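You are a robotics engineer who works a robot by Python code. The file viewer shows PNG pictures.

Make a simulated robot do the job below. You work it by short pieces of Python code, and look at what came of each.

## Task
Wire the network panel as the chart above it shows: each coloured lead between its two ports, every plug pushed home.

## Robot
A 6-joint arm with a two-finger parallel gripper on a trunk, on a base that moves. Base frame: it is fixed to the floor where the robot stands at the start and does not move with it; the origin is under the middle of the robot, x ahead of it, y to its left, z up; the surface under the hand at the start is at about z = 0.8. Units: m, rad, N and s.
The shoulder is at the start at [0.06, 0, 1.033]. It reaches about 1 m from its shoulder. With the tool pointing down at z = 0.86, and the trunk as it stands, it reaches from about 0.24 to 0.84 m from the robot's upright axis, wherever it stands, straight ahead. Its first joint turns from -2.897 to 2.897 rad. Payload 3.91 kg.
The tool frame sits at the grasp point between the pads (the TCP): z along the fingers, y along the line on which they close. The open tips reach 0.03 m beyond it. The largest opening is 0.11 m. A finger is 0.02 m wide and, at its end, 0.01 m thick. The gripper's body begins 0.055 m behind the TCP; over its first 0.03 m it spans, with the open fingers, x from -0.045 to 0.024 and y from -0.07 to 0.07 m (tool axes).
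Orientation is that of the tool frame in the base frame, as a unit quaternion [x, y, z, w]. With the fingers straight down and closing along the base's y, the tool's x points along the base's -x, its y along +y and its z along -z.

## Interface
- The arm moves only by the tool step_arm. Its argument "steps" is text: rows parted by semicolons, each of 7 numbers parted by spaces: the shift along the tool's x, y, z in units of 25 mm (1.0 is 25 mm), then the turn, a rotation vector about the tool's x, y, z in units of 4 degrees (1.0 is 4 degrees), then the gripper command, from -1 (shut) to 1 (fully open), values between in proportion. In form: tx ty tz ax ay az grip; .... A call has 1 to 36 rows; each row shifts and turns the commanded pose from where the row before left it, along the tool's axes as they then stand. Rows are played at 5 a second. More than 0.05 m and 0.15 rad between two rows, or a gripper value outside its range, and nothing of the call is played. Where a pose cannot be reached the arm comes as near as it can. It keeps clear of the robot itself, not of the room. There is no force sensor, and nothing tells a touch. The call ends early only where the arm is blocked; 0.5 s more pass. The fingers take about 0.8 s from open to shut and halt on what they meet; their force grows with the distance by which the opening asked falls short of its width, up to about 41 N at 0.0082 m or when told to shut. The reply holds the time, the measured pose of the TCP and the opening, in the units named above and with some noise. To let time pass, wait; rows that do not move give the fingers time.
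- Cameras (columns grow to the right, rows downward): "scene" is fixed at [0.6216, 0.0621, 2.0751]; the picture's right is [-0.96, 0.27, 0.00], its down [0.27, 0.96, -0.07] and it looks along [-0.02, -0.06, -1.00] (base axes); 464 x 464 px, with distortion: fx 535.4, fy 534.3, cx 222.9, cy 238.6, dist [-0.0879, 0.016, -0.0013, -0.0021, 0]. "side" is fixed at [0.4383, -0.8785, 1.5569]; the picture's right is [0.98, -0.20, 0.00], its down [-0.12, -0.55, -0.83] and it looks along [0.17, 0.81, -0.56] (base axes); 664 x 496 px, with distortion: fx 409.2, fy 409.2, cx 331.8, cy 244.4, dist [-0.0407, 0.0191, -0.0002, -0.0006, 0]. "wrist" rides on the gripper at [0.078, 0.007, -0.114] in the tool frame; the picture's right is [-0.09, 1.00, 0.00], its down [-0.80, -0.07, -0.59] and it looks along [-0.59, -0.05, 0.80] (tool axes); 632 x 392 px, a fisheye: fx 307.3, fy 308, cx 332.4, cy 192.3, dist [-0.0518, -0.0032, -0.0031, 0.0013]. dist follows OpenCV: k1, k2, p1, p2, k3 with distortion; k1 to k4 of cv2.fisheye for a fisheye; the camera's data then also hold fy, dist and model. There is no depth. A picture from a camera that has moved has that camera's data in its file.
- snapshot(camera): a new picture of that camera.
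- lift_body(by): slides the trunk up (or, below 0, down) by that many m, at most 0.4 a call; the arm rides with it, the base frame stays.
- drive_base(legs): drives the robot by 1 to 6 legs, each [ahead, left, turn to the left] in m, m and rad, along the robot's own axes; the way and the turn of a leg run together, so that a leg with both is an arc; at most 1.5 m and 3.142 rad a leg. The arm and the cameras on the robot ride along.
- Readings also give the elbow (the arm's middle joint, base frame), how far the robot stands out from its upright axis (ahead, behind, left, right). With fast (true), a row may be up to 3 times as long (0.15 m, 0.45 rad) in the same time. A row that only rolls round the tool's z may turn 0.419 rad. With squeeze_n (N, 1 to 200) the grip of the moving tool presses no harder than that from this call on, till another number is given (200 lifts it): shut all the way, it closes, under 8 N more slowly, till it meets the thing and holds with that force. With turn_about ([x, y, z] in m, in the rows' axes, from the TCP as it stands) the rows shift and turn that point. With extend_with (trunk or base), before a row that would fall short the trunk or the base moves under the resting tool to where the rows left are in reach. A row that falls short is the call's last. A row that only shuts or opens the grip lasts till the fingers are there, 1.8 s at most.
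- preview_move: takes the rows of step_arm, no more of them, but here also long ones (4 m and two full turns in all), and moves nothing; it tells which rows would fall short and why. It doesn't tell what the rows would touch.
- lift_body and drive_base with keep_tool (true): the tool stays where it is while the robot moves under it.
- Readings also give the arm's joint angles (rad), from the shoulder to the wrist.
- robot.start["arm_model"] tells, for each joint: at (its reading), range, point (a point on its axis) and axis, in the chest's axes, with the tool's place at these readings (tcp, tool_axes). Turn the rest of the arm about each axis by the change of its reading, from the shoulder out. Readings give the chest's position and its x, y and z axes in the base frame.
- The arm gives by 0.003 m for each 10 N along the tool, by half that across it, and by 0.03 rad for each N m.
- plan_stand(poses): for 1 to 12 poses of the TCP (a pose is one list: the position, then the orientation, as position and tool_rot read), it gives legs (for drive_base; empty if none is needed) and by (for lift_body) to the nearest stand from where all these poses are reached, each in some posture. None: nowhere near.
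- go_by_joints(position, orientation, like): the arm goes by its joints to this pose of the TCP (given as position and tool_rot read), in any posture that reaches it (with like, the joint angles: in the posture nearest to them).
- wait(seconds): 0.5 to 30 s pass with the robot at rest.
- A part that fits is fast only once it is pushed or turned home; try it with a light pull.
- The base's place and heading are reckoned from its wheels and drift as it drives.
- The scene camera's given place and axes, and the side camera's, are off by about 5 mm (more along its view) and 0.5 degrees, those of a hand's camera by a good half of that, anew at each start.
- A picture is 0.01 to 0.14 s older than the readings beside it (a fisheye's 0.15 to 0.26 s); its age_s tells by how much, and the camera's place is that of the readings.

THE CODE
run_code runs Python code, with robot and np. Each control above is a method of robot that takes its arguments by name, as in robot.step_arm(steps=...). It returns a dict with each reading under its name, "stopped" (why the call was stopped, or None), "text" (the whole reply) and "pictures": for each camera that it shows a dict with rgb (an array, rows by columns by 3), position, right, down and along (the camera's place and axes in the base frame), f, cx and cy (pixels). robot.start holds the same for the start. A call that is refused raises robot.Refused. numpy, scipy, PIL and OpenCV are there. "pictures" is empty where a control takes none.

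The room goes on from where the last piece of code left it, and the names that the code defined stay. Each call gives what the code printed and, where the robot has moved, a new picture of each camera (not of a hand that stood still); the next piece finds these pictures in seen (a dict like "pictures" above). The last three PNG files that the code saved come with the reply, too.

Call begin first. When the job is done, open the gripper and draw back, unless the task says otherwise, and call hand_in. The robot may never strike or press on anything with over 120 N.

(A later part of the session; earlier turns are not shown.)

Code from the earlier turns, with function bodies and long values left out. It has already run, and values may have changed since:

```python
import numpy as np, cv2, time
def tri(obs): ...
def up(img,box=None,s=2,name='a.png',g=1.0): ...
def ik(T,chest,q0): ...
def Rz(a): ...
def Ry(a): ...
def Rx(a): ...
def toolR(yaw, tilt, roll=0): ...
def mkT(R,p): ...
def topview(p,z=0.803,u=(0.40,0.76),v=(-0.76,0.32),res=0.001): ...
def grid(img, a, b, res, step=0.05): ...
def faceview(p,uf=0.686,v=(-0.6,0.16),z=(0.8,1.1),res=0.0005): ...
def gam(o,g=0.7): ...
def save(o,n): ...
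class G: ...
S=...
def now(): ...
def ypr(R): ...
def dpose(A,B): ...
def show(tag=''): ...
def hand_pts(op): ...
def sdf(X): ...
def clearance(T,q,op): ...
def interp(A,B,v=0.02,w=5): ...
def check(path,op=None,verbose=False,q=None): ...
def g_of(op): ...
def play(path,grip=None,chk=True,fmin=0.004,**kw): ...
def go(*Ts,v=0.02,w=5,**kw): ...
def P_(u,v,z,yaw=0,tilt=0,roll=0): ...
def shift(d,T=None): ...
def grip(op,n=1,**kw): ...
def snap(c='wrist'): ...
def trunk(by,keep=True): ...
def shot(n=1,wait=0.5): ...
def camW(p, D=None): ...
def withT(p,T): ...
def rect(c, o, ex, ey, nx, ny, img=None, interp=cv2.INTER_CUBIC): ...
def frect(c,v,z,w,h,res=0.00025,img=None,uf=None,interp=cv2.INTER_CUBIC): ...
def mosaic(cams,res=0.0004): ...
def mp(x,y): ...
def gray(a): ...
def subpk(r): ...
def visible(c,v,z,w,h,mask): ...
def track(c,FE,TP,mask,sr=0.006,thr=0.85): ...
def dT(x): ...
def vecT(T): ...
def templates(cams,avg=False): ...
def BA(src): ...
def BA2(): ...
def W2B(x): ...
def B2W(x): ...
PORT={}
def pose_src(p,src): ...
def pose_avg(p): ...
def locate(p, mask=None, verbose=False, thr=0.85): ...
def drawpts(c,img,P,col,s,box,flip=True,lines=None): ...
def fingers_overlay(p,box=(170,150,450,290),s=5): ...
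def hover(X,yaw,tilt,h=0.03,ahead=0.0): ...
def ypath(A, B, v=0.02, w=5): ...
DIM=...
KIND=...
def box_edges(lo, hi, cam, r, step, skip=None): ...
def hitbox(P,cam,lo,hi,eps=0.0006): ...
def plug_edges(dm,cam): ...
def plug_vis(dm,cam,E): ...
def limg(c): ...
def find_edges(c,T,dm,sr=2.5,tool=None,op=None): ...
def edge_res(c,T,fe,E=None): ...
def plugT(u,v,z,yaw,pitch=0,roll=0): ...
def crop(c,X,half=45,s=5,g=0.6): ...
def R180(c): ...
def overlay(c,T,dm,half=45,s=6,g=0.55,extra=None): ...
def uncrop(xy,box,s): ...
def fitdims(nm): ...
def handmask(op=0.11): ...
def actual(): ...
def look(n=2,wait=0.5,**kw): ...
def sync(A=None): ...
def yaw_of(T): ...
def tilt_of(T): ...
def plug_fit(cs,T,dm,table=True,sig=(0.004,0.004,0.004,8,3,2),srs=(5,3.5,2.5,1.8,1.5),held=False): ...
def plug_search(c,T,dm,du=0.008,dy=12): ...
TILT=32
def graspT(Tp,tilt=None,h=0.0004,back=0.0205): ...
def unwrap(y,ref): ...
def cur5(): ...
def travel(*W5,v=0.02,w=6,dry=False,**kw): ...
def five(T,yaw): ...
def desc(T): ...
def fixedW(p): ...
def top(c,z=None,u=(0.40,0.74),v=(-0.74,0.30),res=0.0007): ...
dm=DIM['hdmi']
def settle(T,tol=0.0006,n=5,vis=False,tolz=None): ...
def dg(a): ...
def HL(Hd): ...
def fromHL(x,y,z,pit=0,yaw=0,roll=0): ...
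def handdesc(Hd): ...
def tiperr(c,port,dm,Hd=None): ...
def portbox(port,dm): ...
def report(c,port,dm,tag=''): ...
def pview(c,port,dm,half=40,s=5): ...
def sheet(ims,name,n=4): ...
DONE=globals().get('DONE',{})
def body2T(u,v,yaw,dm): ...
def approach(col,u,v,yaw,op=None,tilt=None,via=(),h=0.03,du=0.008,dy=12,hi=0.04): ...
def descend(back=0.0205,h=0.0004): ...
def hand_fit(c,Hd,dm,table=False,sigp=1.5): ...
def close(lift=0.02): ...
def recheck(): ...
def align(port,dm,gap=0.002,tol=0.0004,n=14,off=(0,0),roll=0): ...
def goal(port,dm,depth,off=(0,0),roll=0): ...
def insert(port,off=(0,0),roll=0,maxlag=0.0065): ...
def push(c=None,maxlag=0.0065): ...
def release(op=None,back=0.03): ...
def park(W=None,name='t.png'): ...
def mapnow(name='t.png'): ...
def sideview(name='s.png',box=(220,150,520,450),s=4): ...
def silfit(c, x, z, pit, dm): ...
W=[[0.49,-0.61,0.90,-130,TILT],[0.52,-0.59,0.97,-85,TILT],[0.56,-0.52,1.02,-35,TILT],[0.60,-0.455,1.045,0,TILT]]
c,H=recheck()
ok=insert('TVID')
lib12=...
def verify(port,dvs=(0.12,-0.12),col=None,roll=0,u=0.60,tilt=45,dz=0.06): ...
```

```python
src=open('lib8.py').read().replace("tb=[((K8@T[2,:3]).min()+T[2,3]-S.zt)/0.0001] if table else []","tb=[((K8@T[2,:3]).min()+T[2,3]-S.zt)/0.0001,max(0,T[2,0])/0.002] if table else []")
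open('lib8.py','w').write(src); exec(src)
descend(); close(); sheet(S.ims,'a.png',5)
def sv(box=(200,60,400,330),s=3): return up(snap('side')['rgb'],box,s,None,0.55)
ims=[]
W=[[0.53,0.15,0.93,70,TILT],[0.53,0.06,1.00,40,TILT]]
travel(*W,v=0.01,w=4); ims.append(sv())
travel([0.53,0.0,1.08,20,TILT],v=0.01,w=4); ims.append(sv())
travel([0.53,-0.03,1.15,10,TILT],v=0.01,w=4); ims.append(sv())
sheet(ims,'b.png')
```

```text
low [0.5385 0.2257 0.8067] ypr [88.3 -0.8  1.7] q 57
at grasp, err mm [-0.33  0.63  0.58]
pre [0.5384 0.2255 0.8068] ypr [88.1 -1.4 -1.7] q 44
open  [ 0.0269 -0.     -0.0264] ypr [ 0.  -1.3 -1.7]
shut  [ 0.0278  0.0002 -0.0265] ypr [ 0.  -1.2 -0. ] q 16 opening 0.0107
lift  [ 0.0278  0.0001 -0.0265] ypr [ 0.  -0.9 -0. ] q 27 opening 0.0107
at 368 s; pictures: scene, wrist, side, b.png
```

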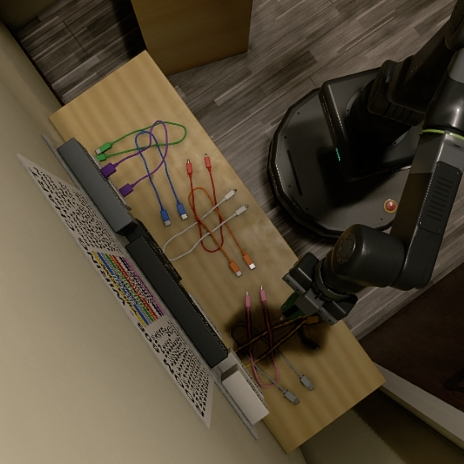

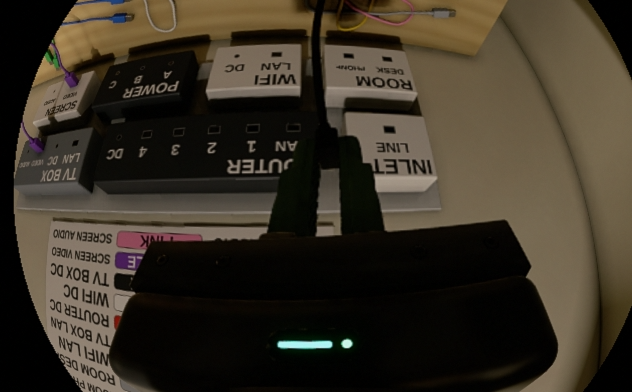

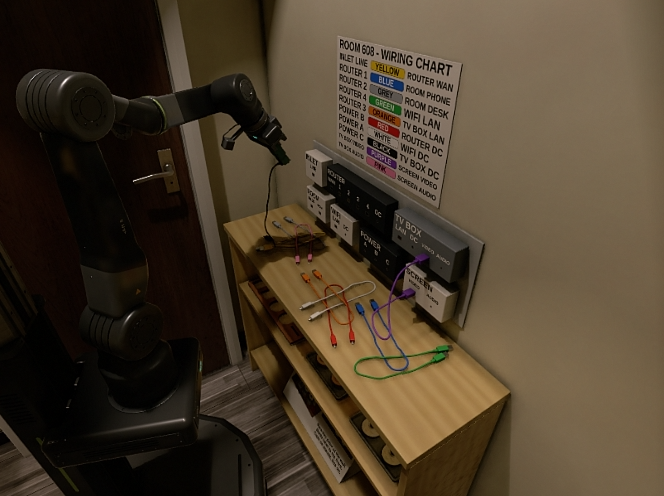

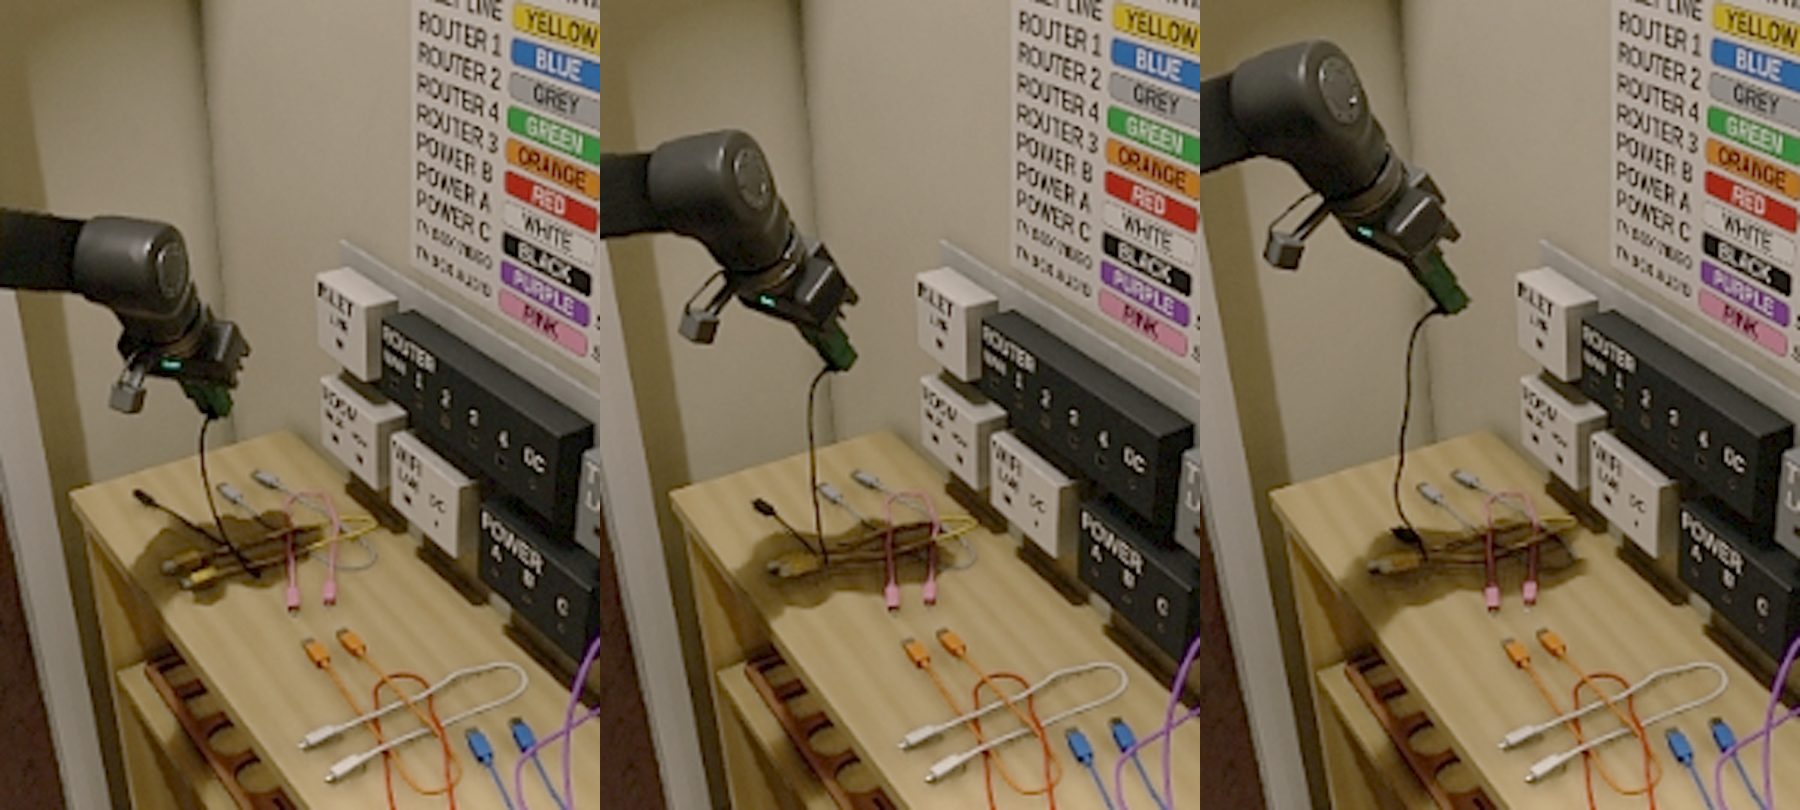

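```python
def sv(box=(220,130,380,290),s=3): return up(snap('side')['rgb'],box,s,None,0.55)
ims=[]
for w_ in ([0.55,-0.06,1.18,5,TILT],[0.56,-0.09,1.205,0,TILT],[0.57,-0.12,1.23,0,TILT],[0.57,-0.15,1.255,0,TILT]):
    travel(w_,v=0.008,w=4); robot.wait(seconds=0.5); ims.append(sv())
show(); sheet(ims,'b.png')
```

```text
t=376 p [ 0.5706 -0.1519  1.2542] err mm [ 0.6 -1.9 -0.8] deg [0.09 0.01 0.13] open 0.0107 q [-0.73  0.23  0.    1.12 -0.2   1.27  0.39] chest z 0.9551
at 377 s; pictures: scene, wrist, side, b.png
```

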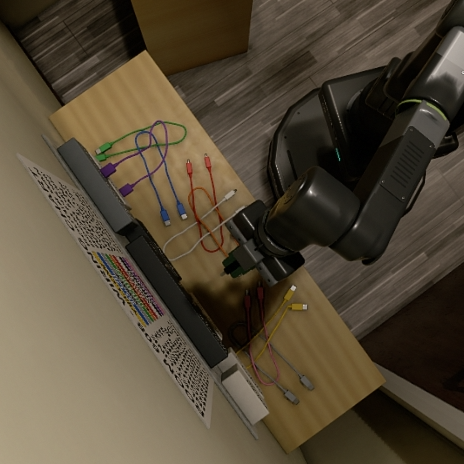

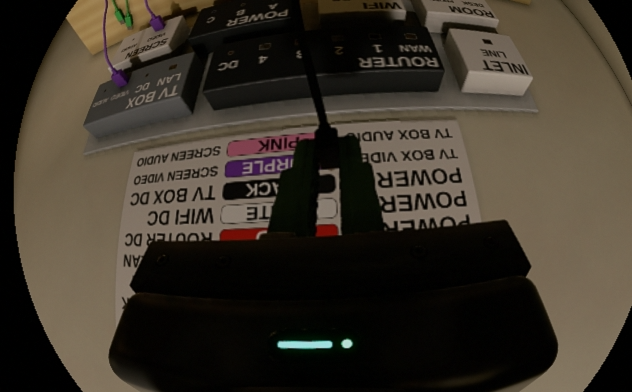

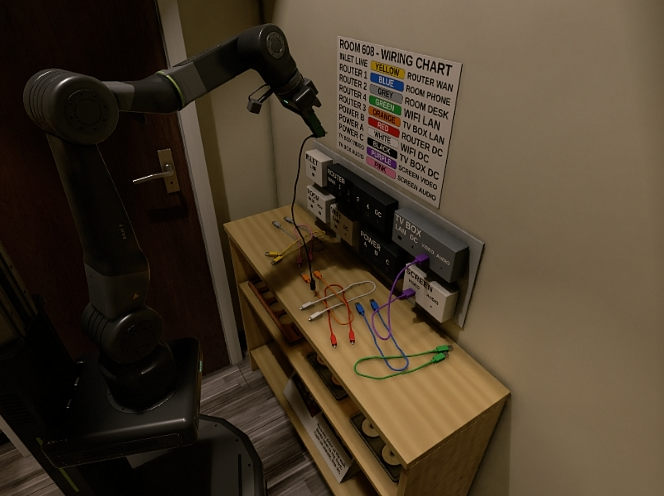

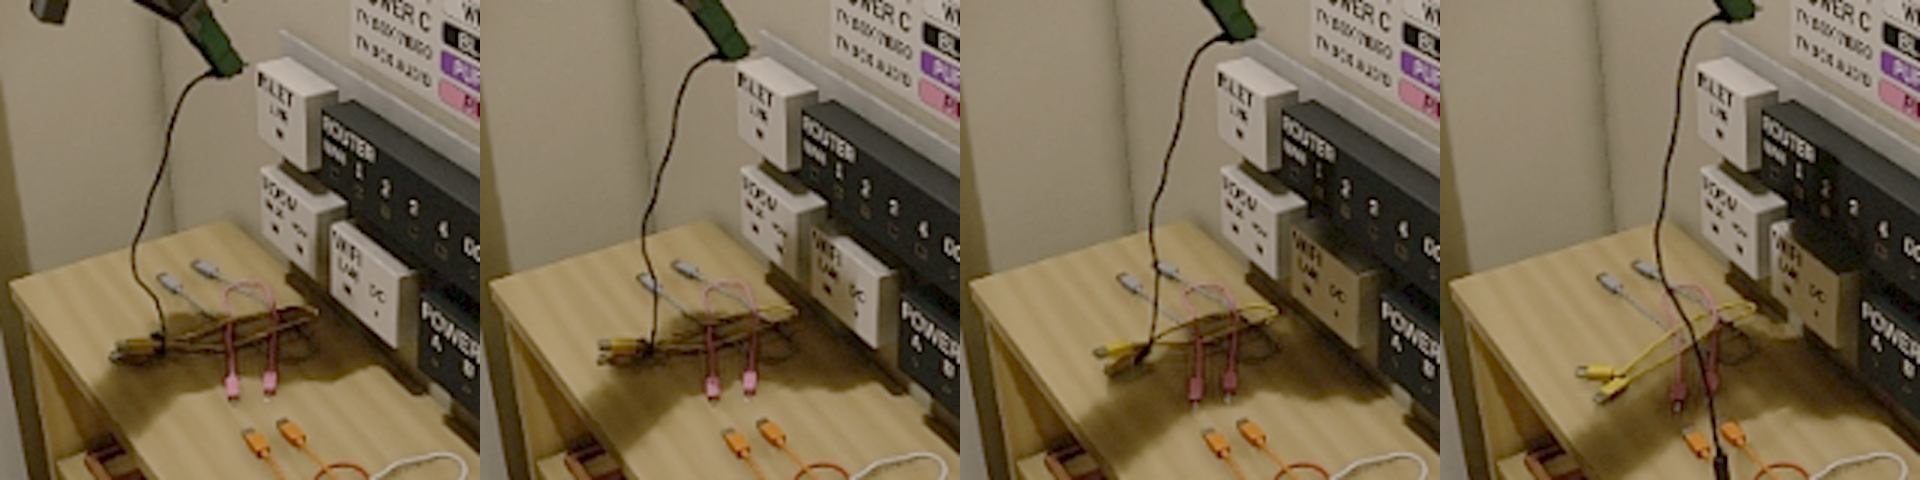

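```python
W=[[0.50,-0.2,1.31,0,TILT],[0.48,-0.62,1.31,0,40],[0.52,-0.665,1.29,0,40],[0.65,-0.665,1.275,0,45]]
travel(*W,dry=True); travel(*W,v=0.015,w=4); S.r=robot.wait(seconds=2)
ims=[]
for i in range(2): ims.append(sv((340,60,600,480),2)); robot.wait(seconds=0.6)
sheet(ims,'b.png')
```

```text
check: clear(finger,body,arm) [0.0467 0.0651 0.08  ] ikerr 0.0000 maxjump 0.06 min wrist 1.30 q_end [ 0.3   0.77  0.    0.25  0.45  1.46 -0.55]
at 395 s; pictures: scene, wrist, side, b.png
```

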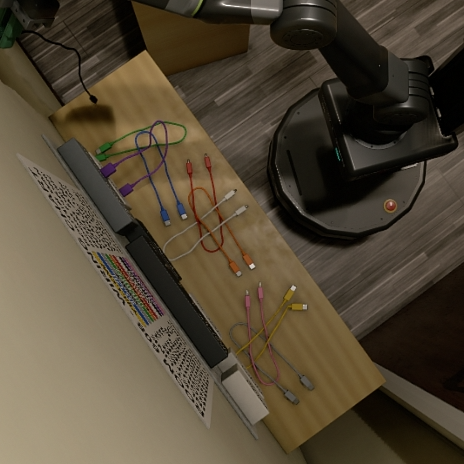

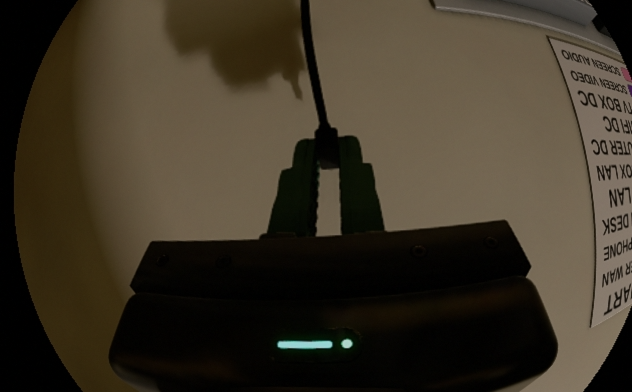

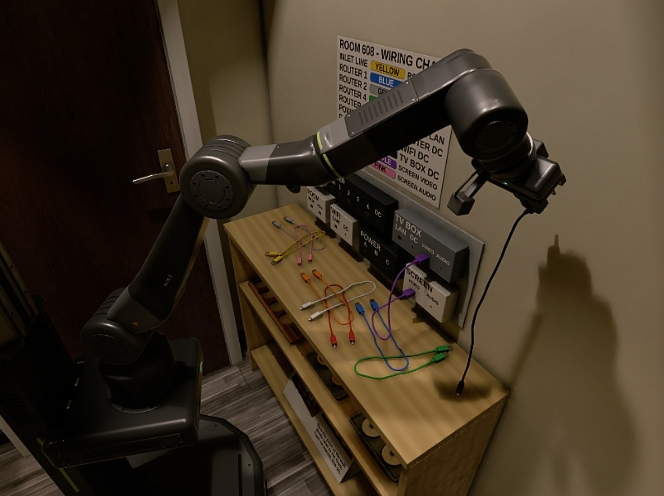

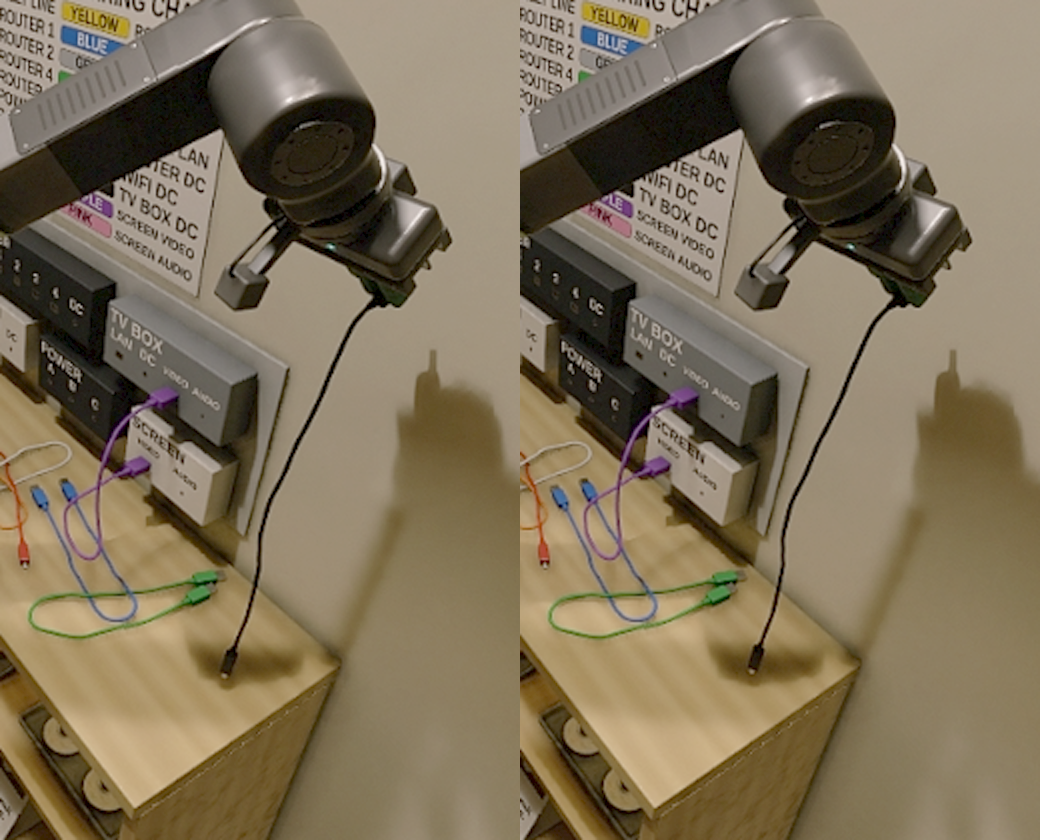

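```python
X,e=tri([(fixedW(seen['scene']),(94,99)),(fixedW(seen['side']),(459,390))]); print(X,e)
ims=[]
travel([0.66,-0.665,1.245,0,45],[0.65,-0.665,1.225,0,45],[0.61,-0.665,1.18,0,40],[0.56,-0.665,1.11,0,TILT],v=0.008,w=4); ims.append(sv((340,200,540,480),2))
travel([0.53,-0.665,1.03,0,TILT],v=0.008); ims.append(sv((340,200,540,480),2))
travel([0.55,-0.645,0.95,0,TILT],v=0.008); ims.append(sv((340,200,540,480),2))
sheet(ims,'b.png')
```

```text
[ 0.6098 -0.6694  0.8357] [0.0008 0.0008]
at 408 s; pictures: scene, wrist, side, b.png
```

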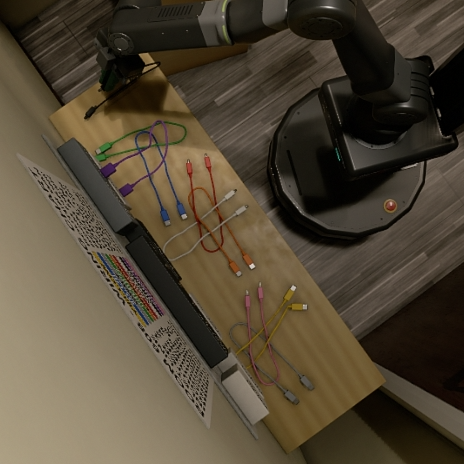

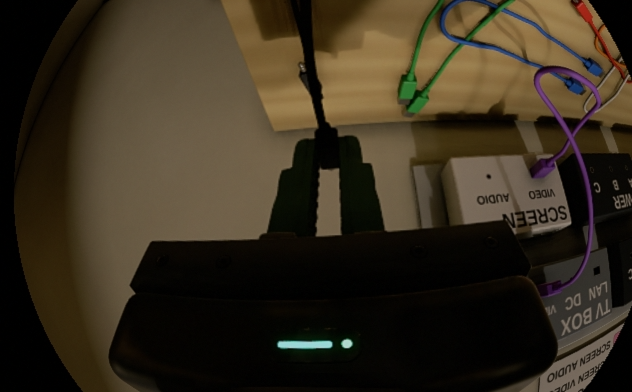

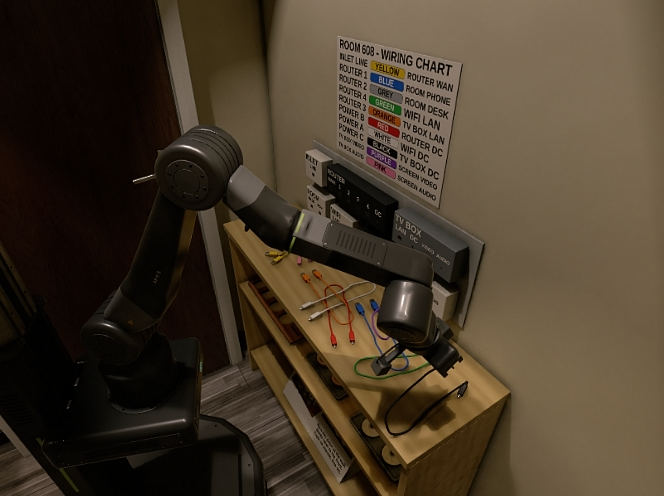

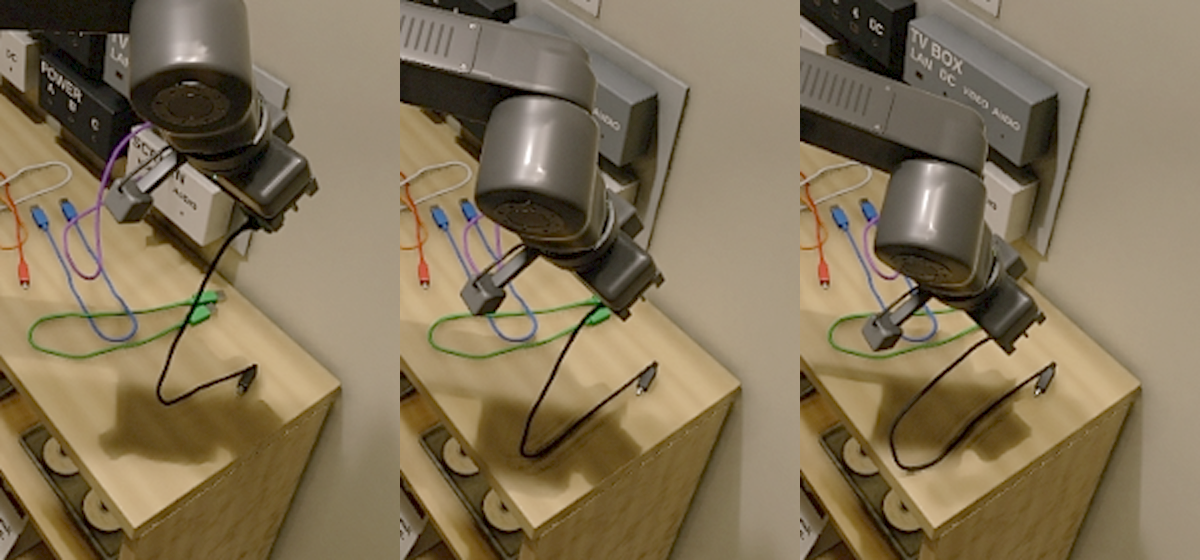

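```python
a=up(seen['side']['rgb'],(420,360,490,430),10,None,0.55); b=up(seen['scene']['rgb'],(65,70,135,140),10,None,0.55)
save(np.hstack([a,b]),'a.png')
c=look(3); up(R180(c),(250,250,400,392),6,'b.png',0.5)
```

```text
at 408 s; pictures: scene, wrist, side, a.png, b.png
```

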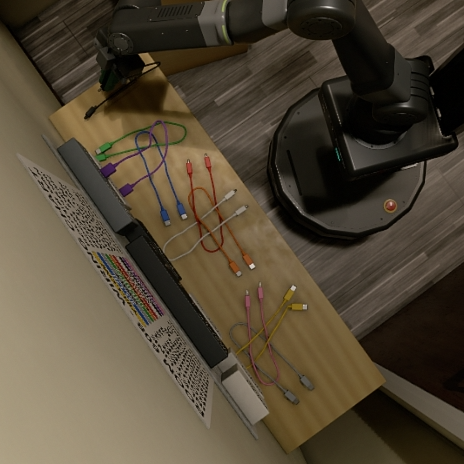

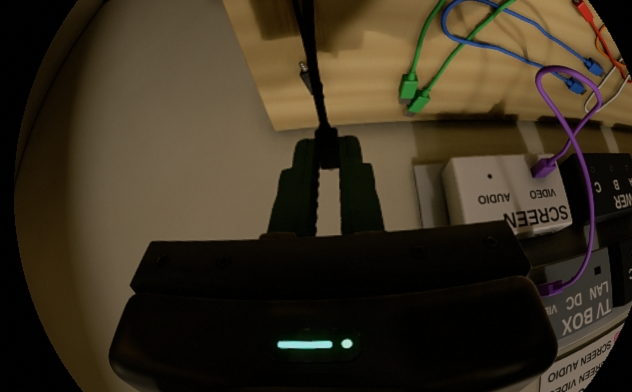

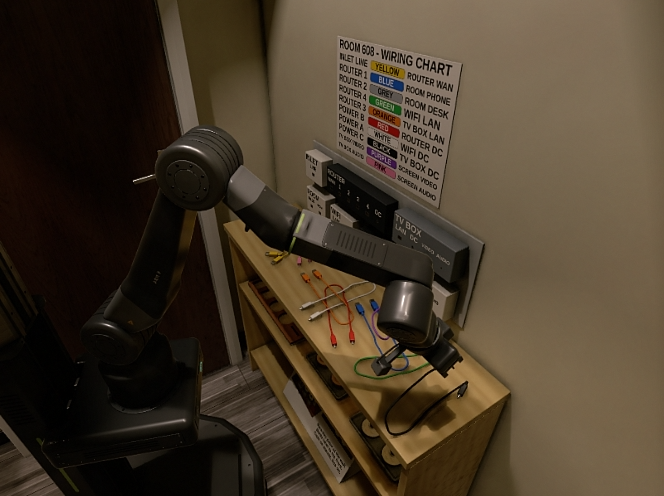

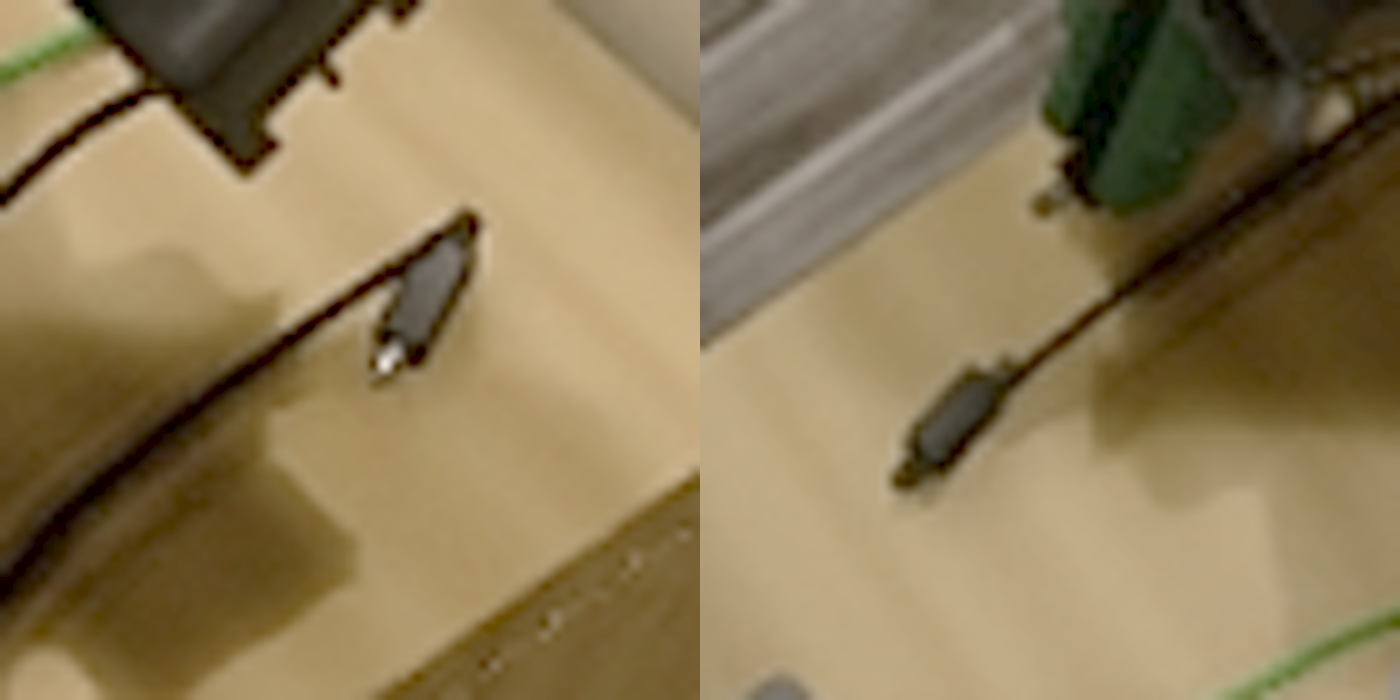

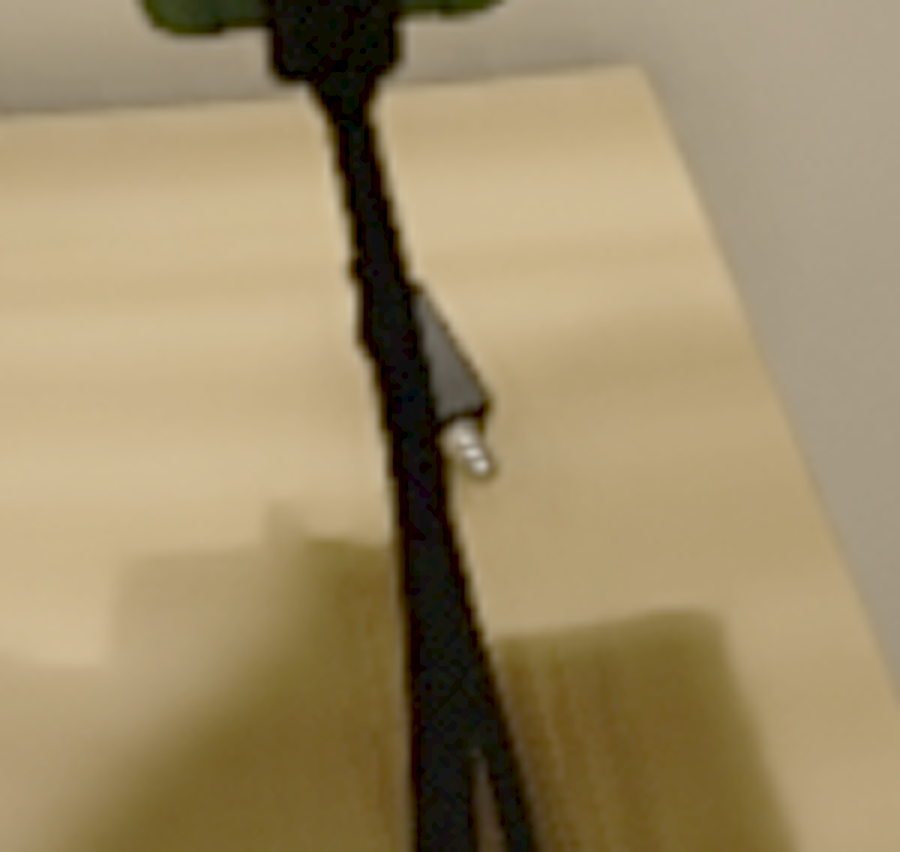

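```python
ims=[]
travel([0.53,-0.665,1.05,0,TILT],[0.58,-0.665,1.17,0,40],v=0.012,w=4); ims.append(sv((340,200,540,480),2))
travel([0.65,-0.665,1.27,0,45],v=0.01,w=4); robot.wait(seconds=2); ims.append(sv((340,200,540,480),2))
sheet(ims,'b.png')
```

```text
at 418 s; pictures: scene, wrist, side, b.png
```

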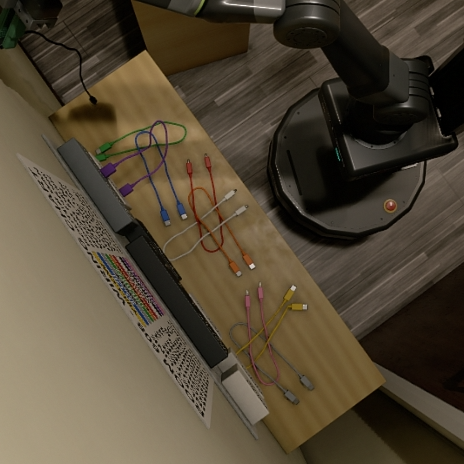

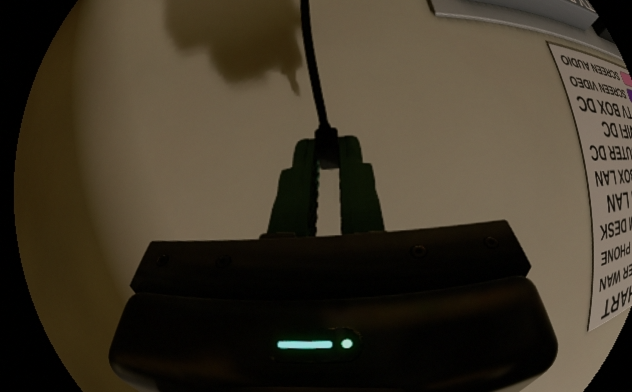

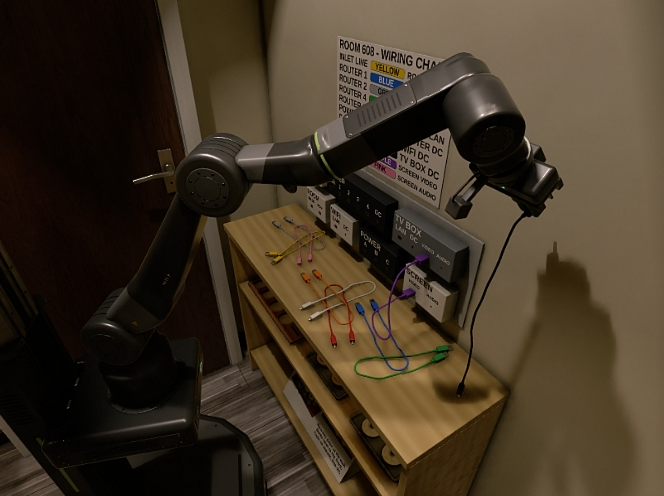

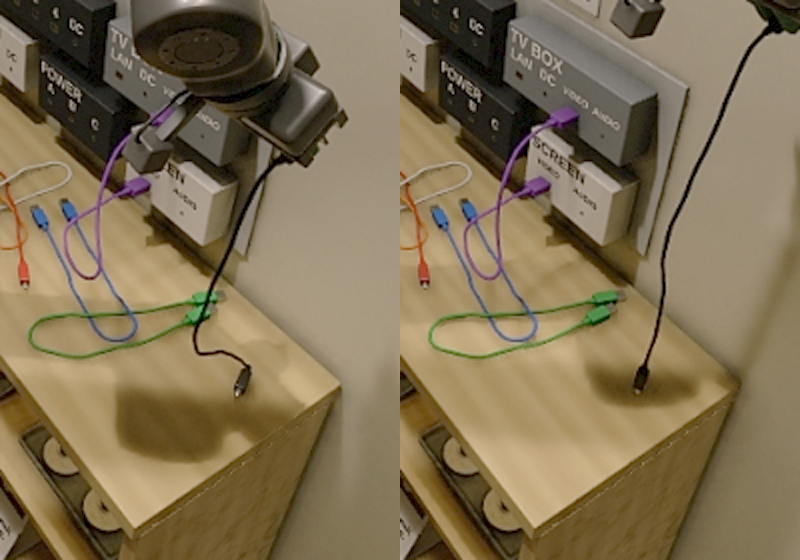

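```python
ims=[]
travel([0.68,-0.665,1.262,0,45],v=0.006,w=4); robot.wait(seconds=1.5)
travel([0.665,-0.665,1.243,0,45],[0.60,-0.665,1.232,0,45],[0.56,-0.665,1.205,0,42],v=0.007,w=4); ims.append(sv((340,200,540,480),2))
travel([0.54,-0.665,1.15,0,38],[0.53,-0.665,1.04,0,TILT],v=0.008); ims.append(sv((340,200,540,480),2))
travel([0.55,-0.645,0.95,0,TILT],[0.59,-0.625,0.875,0,TILT],v=0.008); ims.append(sv((340,200,540,480),2))
sheet(ims,'b.png')
```

```text
at 438 s; pictures: scene, wrist, side, b.png
```

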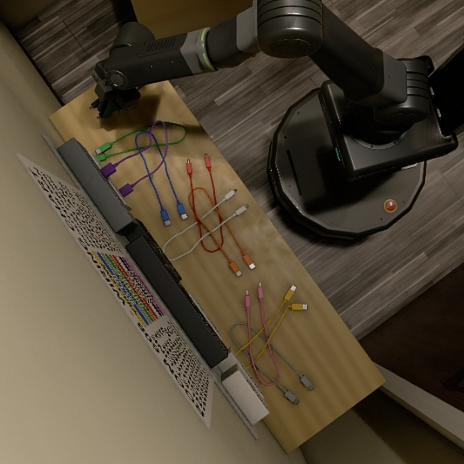

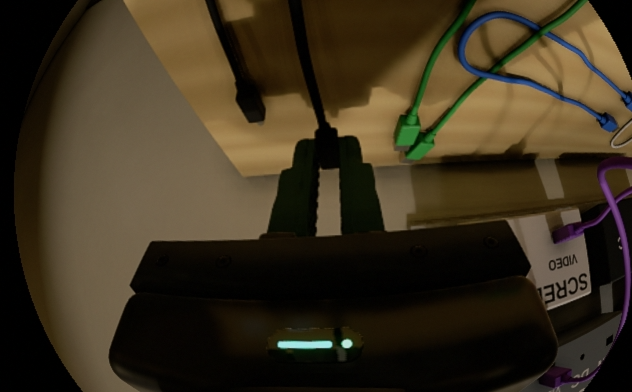

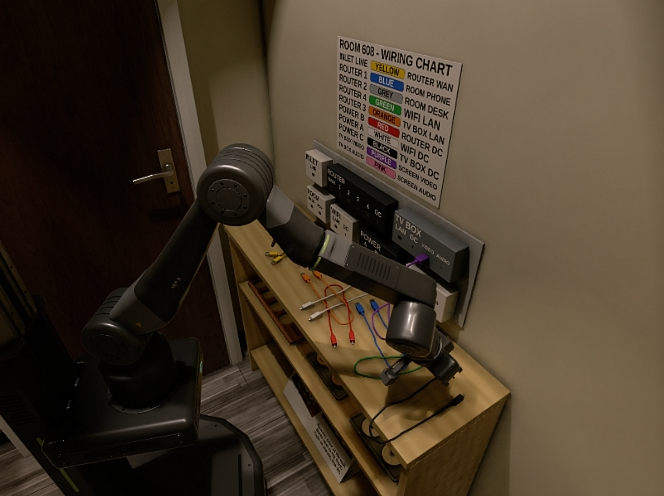

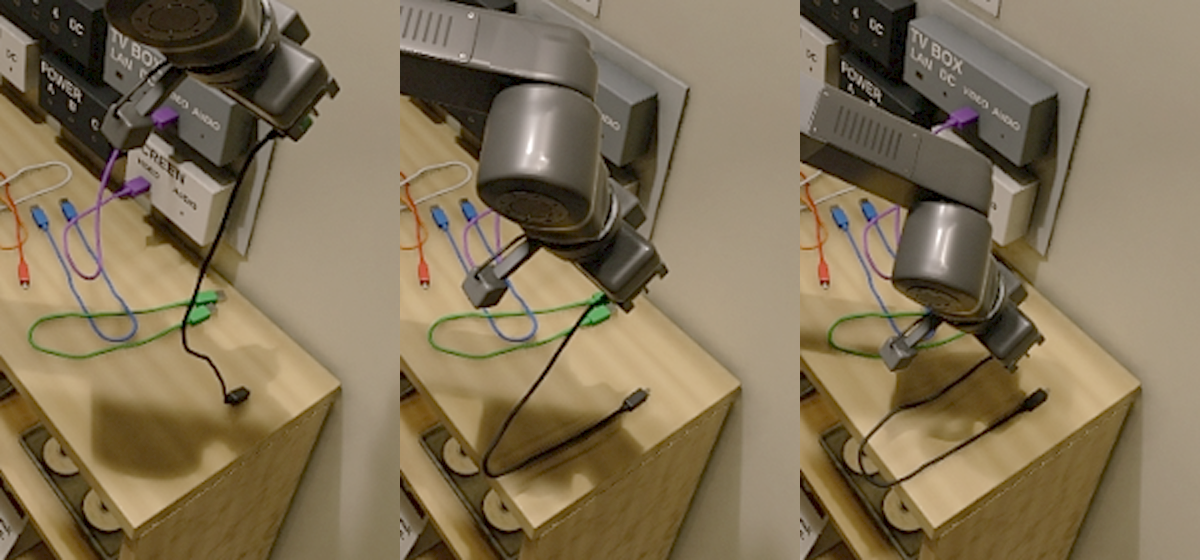

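```python
lib13=r'''
def place(u,v,yaw,via=(),op=None,up_=0.06):
    dm=S.dm; T=plugT(u,v,S.zt+dm['H']/2+0.0008,yaw)@np.linalg.inv(S.hand)
    sync(); travel(*via,five(shift([0,0,0.025],T),yaw),v=0.01,w=4); sync(); go(shift([0,0,0.004],T),v=0.006,fmin=-0.003); settle(T,0.001,2)
    grip(dm['W']+0.011 if op is None else op); S.hand=None; sync(); go(shift([0,0,up_]),v=0.01,fmin=-0.003)
'''
open('lib13.py','w').write(lib13); exec(lib13)
place(0.69,-0.628,0)
travel([0.58,-0.63,1.0,0,30],[0.45,-0.55,1.12,0,20],[0.45,-0.1,1.12,0,20])
# look at the left cluster
go(P_(0.58,0.03,0.95,0,10),grip=1.0); cL=look(3); up(R180(cL),(100,140,560,392),4,'a.png',0.6)
park()
```

```text
at 463 s; pictures: scene, wrist, side, a.png, t.png
```

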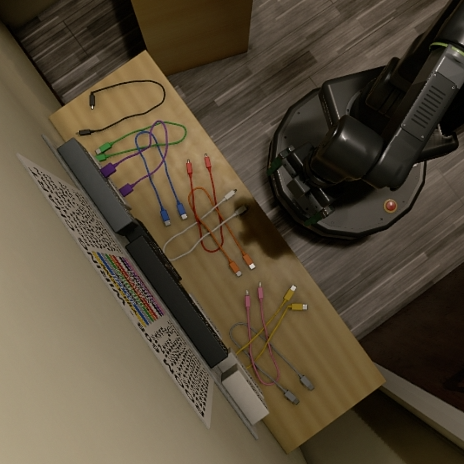

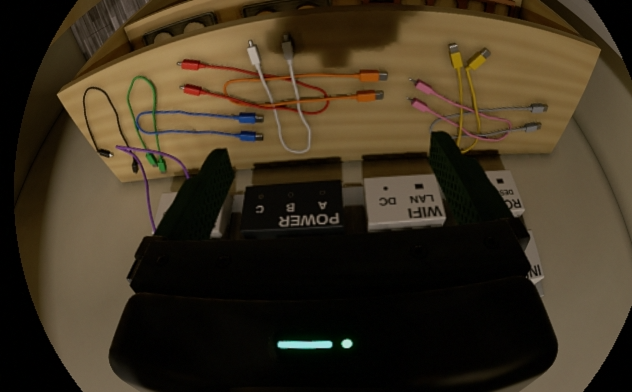

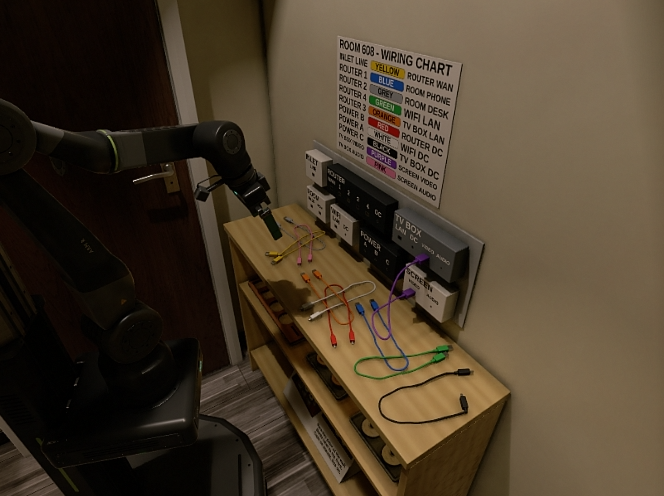

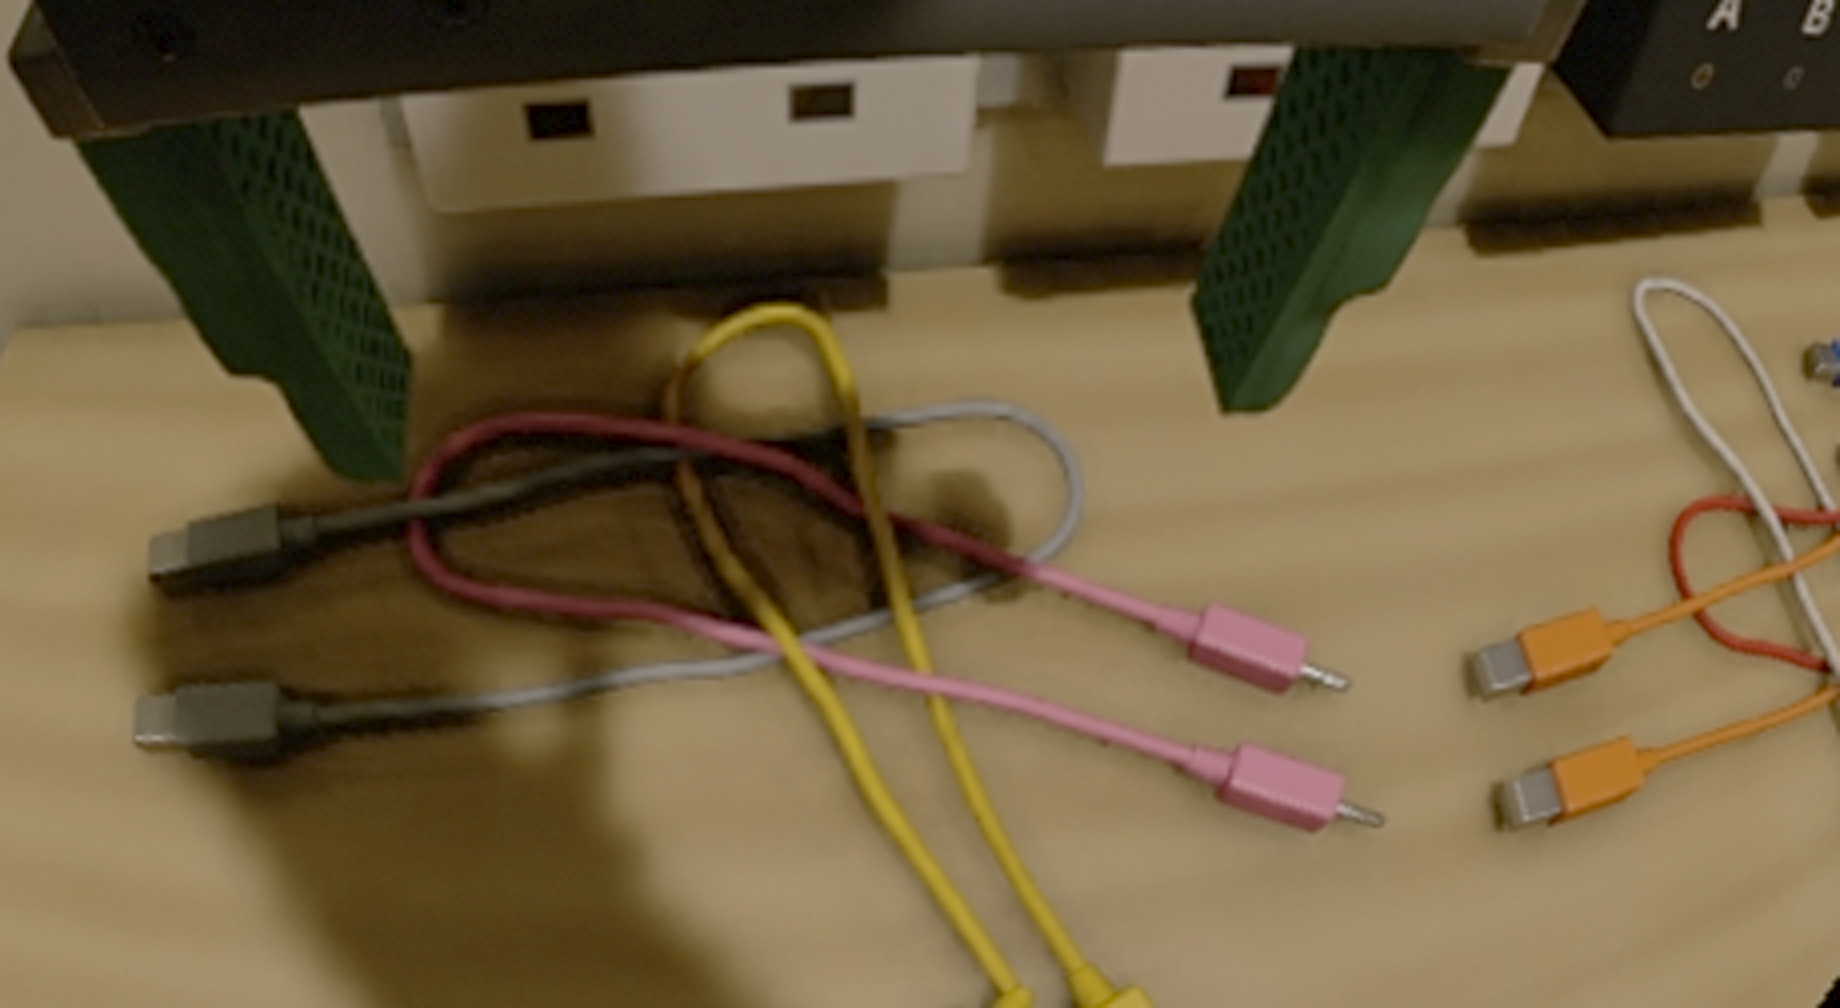

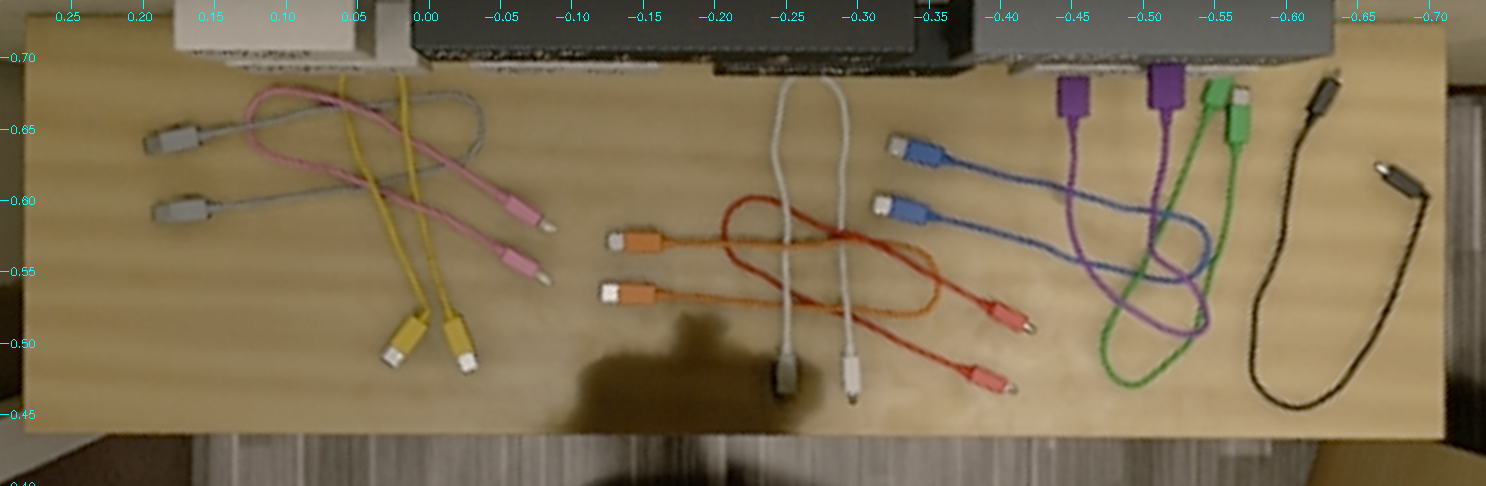

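```python
lib14=r'''
def graspT(Tp,tilt=None,h=0.0004,back=0.0205):
    tilt=TILT if tilt is None else tilt; y=ypr(Tp[:3,:3])[0]; f=Rz(np.radians(y))@[1,0,0]
    if getattr(S,'rev',False): R=toolR(y+180+S.dyaw,tilt); back=0.004
    else: R=toolR(y+getattr(S,'dyaw',0),tilt)
    apex=Tp[:3,3]-f*back; apex[2]=S.zt+h
    return mkT(R,apex-R@np.array([0.01,0,0.03]))
def approach(col,u,v,yaw,op=None,tilt=None,via=(),h=0.03,du=0.008,dy=12,hi=0.04,rev=False,hyaw=None,dyaw=0,dry=False):
    dm=DIM[KIND[col]]; S.dm=dm; S.col=col; S.hand=None; S.tilt=TILT if tilt is None else tilt; S.rev=rev; S.dyaw=dyaw
    hyaw=(unwrap(yaw+180,0) if rev else yaw) if hyaw is None else hyaw; S.gyaw=hyaw
    Tp=body2T(u,v,yaw,dm); Hv=shift([0,0,h],graspT(Tp,S.tilt)); S.op=dm['W']+0.014 if op is None else op
    sync(); W=list(via)+[five(shift([0,0,hi],Hv),hyaw),five(Hv,hyaw)]
    if dry: return travel(*W,five(shift([0,0,-h+0.001],Hv),hyaw),dry=True)
    travel(*W,grip=g_of(S.op)); settle(Hv,0.002,2)
    c=look(2); T1=plug_search(c,Tp,dm,du,dy); T2,q=plug_fit([c],T1,dm,sig=(.004,.004,.004,8,2,2),srs=(3,2.5,1.8,1.5))
    print('found',desc(T2),'q %.0f'%q); S.cs=[c]; S.Tp=T2; S.ims=[overlay(c,T2,dm,45,5)]
    return c
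def close_simple(lift=0.02):
    S.hand=np.linalg.inv(S.cpre['tool'])@S.Tp; grip(0.0); S.r=robot.wait(seconds=0.5); print('opening',S.r['opening'])
    sync(); go(shift([0,0,lift]),v=0.006,fmin=-0.003); c=look(2); S.ims.append(overlay(c,c['tool']@S.hand,S.dm,45,5)); S.clift=c; print('opening',S.r['opening']); sync()
def place(u,v,yaw,via=(),op=None,up_=0.06,hyaw=None):
    dm=S.dm; Hl=HL(S.hand); hy=ypr(Hl[:3,:3])[0]; hy=180*np.round(hy/180)
    R=toolR(yaw-hy,S.tilt); T=mkT(R,np.array([u,v,0])-R@S.hand[:3,3]); T[2,3]=S.zt+0.0012-(R@np.array([0.01,0,0.03]))[2]
    hyaw=unwrap(yaw-hy,0) if hyaw is None else hyaw
    sync(); travel(*via,five(shift([0,0,0.025],T),hyaw),v=0.01,w=4); sync(); go(shift([0,0,0.004],T),v=0.006,fmin=-0.003); settle(T,0.001,2)
    grip(dm['W']+0.011 if op is None else op); S.hand=None; sync(); go(shift([0,0,up_]),v=0.01,fmin=-0.003)
def sv(box=(220,130,380,290),s=3): return up(snap('side')['rgb'],box,s,None,0.55)
'''
open('lib14.py','w').write(lib14); exec(lib14)
approach('yellow',0.507,-0.020,-158,op=0.027,tilt=8,rev=True)
descend(); close_simple(); sheet(S.ims,'a.png',4)
```

```text
found [ 0.4912 -0.0268  0.8064] ypr [-159.2   -0.5    1.4] q 56
low [ 0.4906 -0.0271  0.8063] ypr [-159.    -5.1    0.7] q 121
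clock: 472.9
position: [0.4776, 0.1518, 0.8379]
tool_rot: [-0.35, 0.934, 0.037, 0.063]
opening: 0.0269
joint angles: [-0.951, 0.677, 0.0, 1.628, -0.009, 0.688, 0.236]
elbow: [0.2699, -0.0234, 1.3213]
joints allow a turn about the tool's z of: [2.618, -3.142]
trunk travel left (down, up): [-0.37, 0.17]
robot x, y, heading: [0.0716, -0.2115, -0.002]
stands out: [0.452, 0.28, 0.438, 0.28]
chest position: [0.0763, -0.2116, 0.9529]
chest axes: [[1.0, -0.0031, -0.0006], [0.0031, 1.0, -0.0011], [0.0006, 0.0011, 1.0]]
stopped in row 1: the arm was blocked; the commanded pose is now the measured one
Traceback (most recent call last):
  File "code42", line 32, in <module>
    descend(); close_simple(); sheet(S.ims,'a.png',4)
    ~~~~~~~^^
RuntimeError: stopped: stopped in row 1: the arm was blocked; the commanded pose is now the measured one
at 473 s; pictures: scene, wrist, side
```

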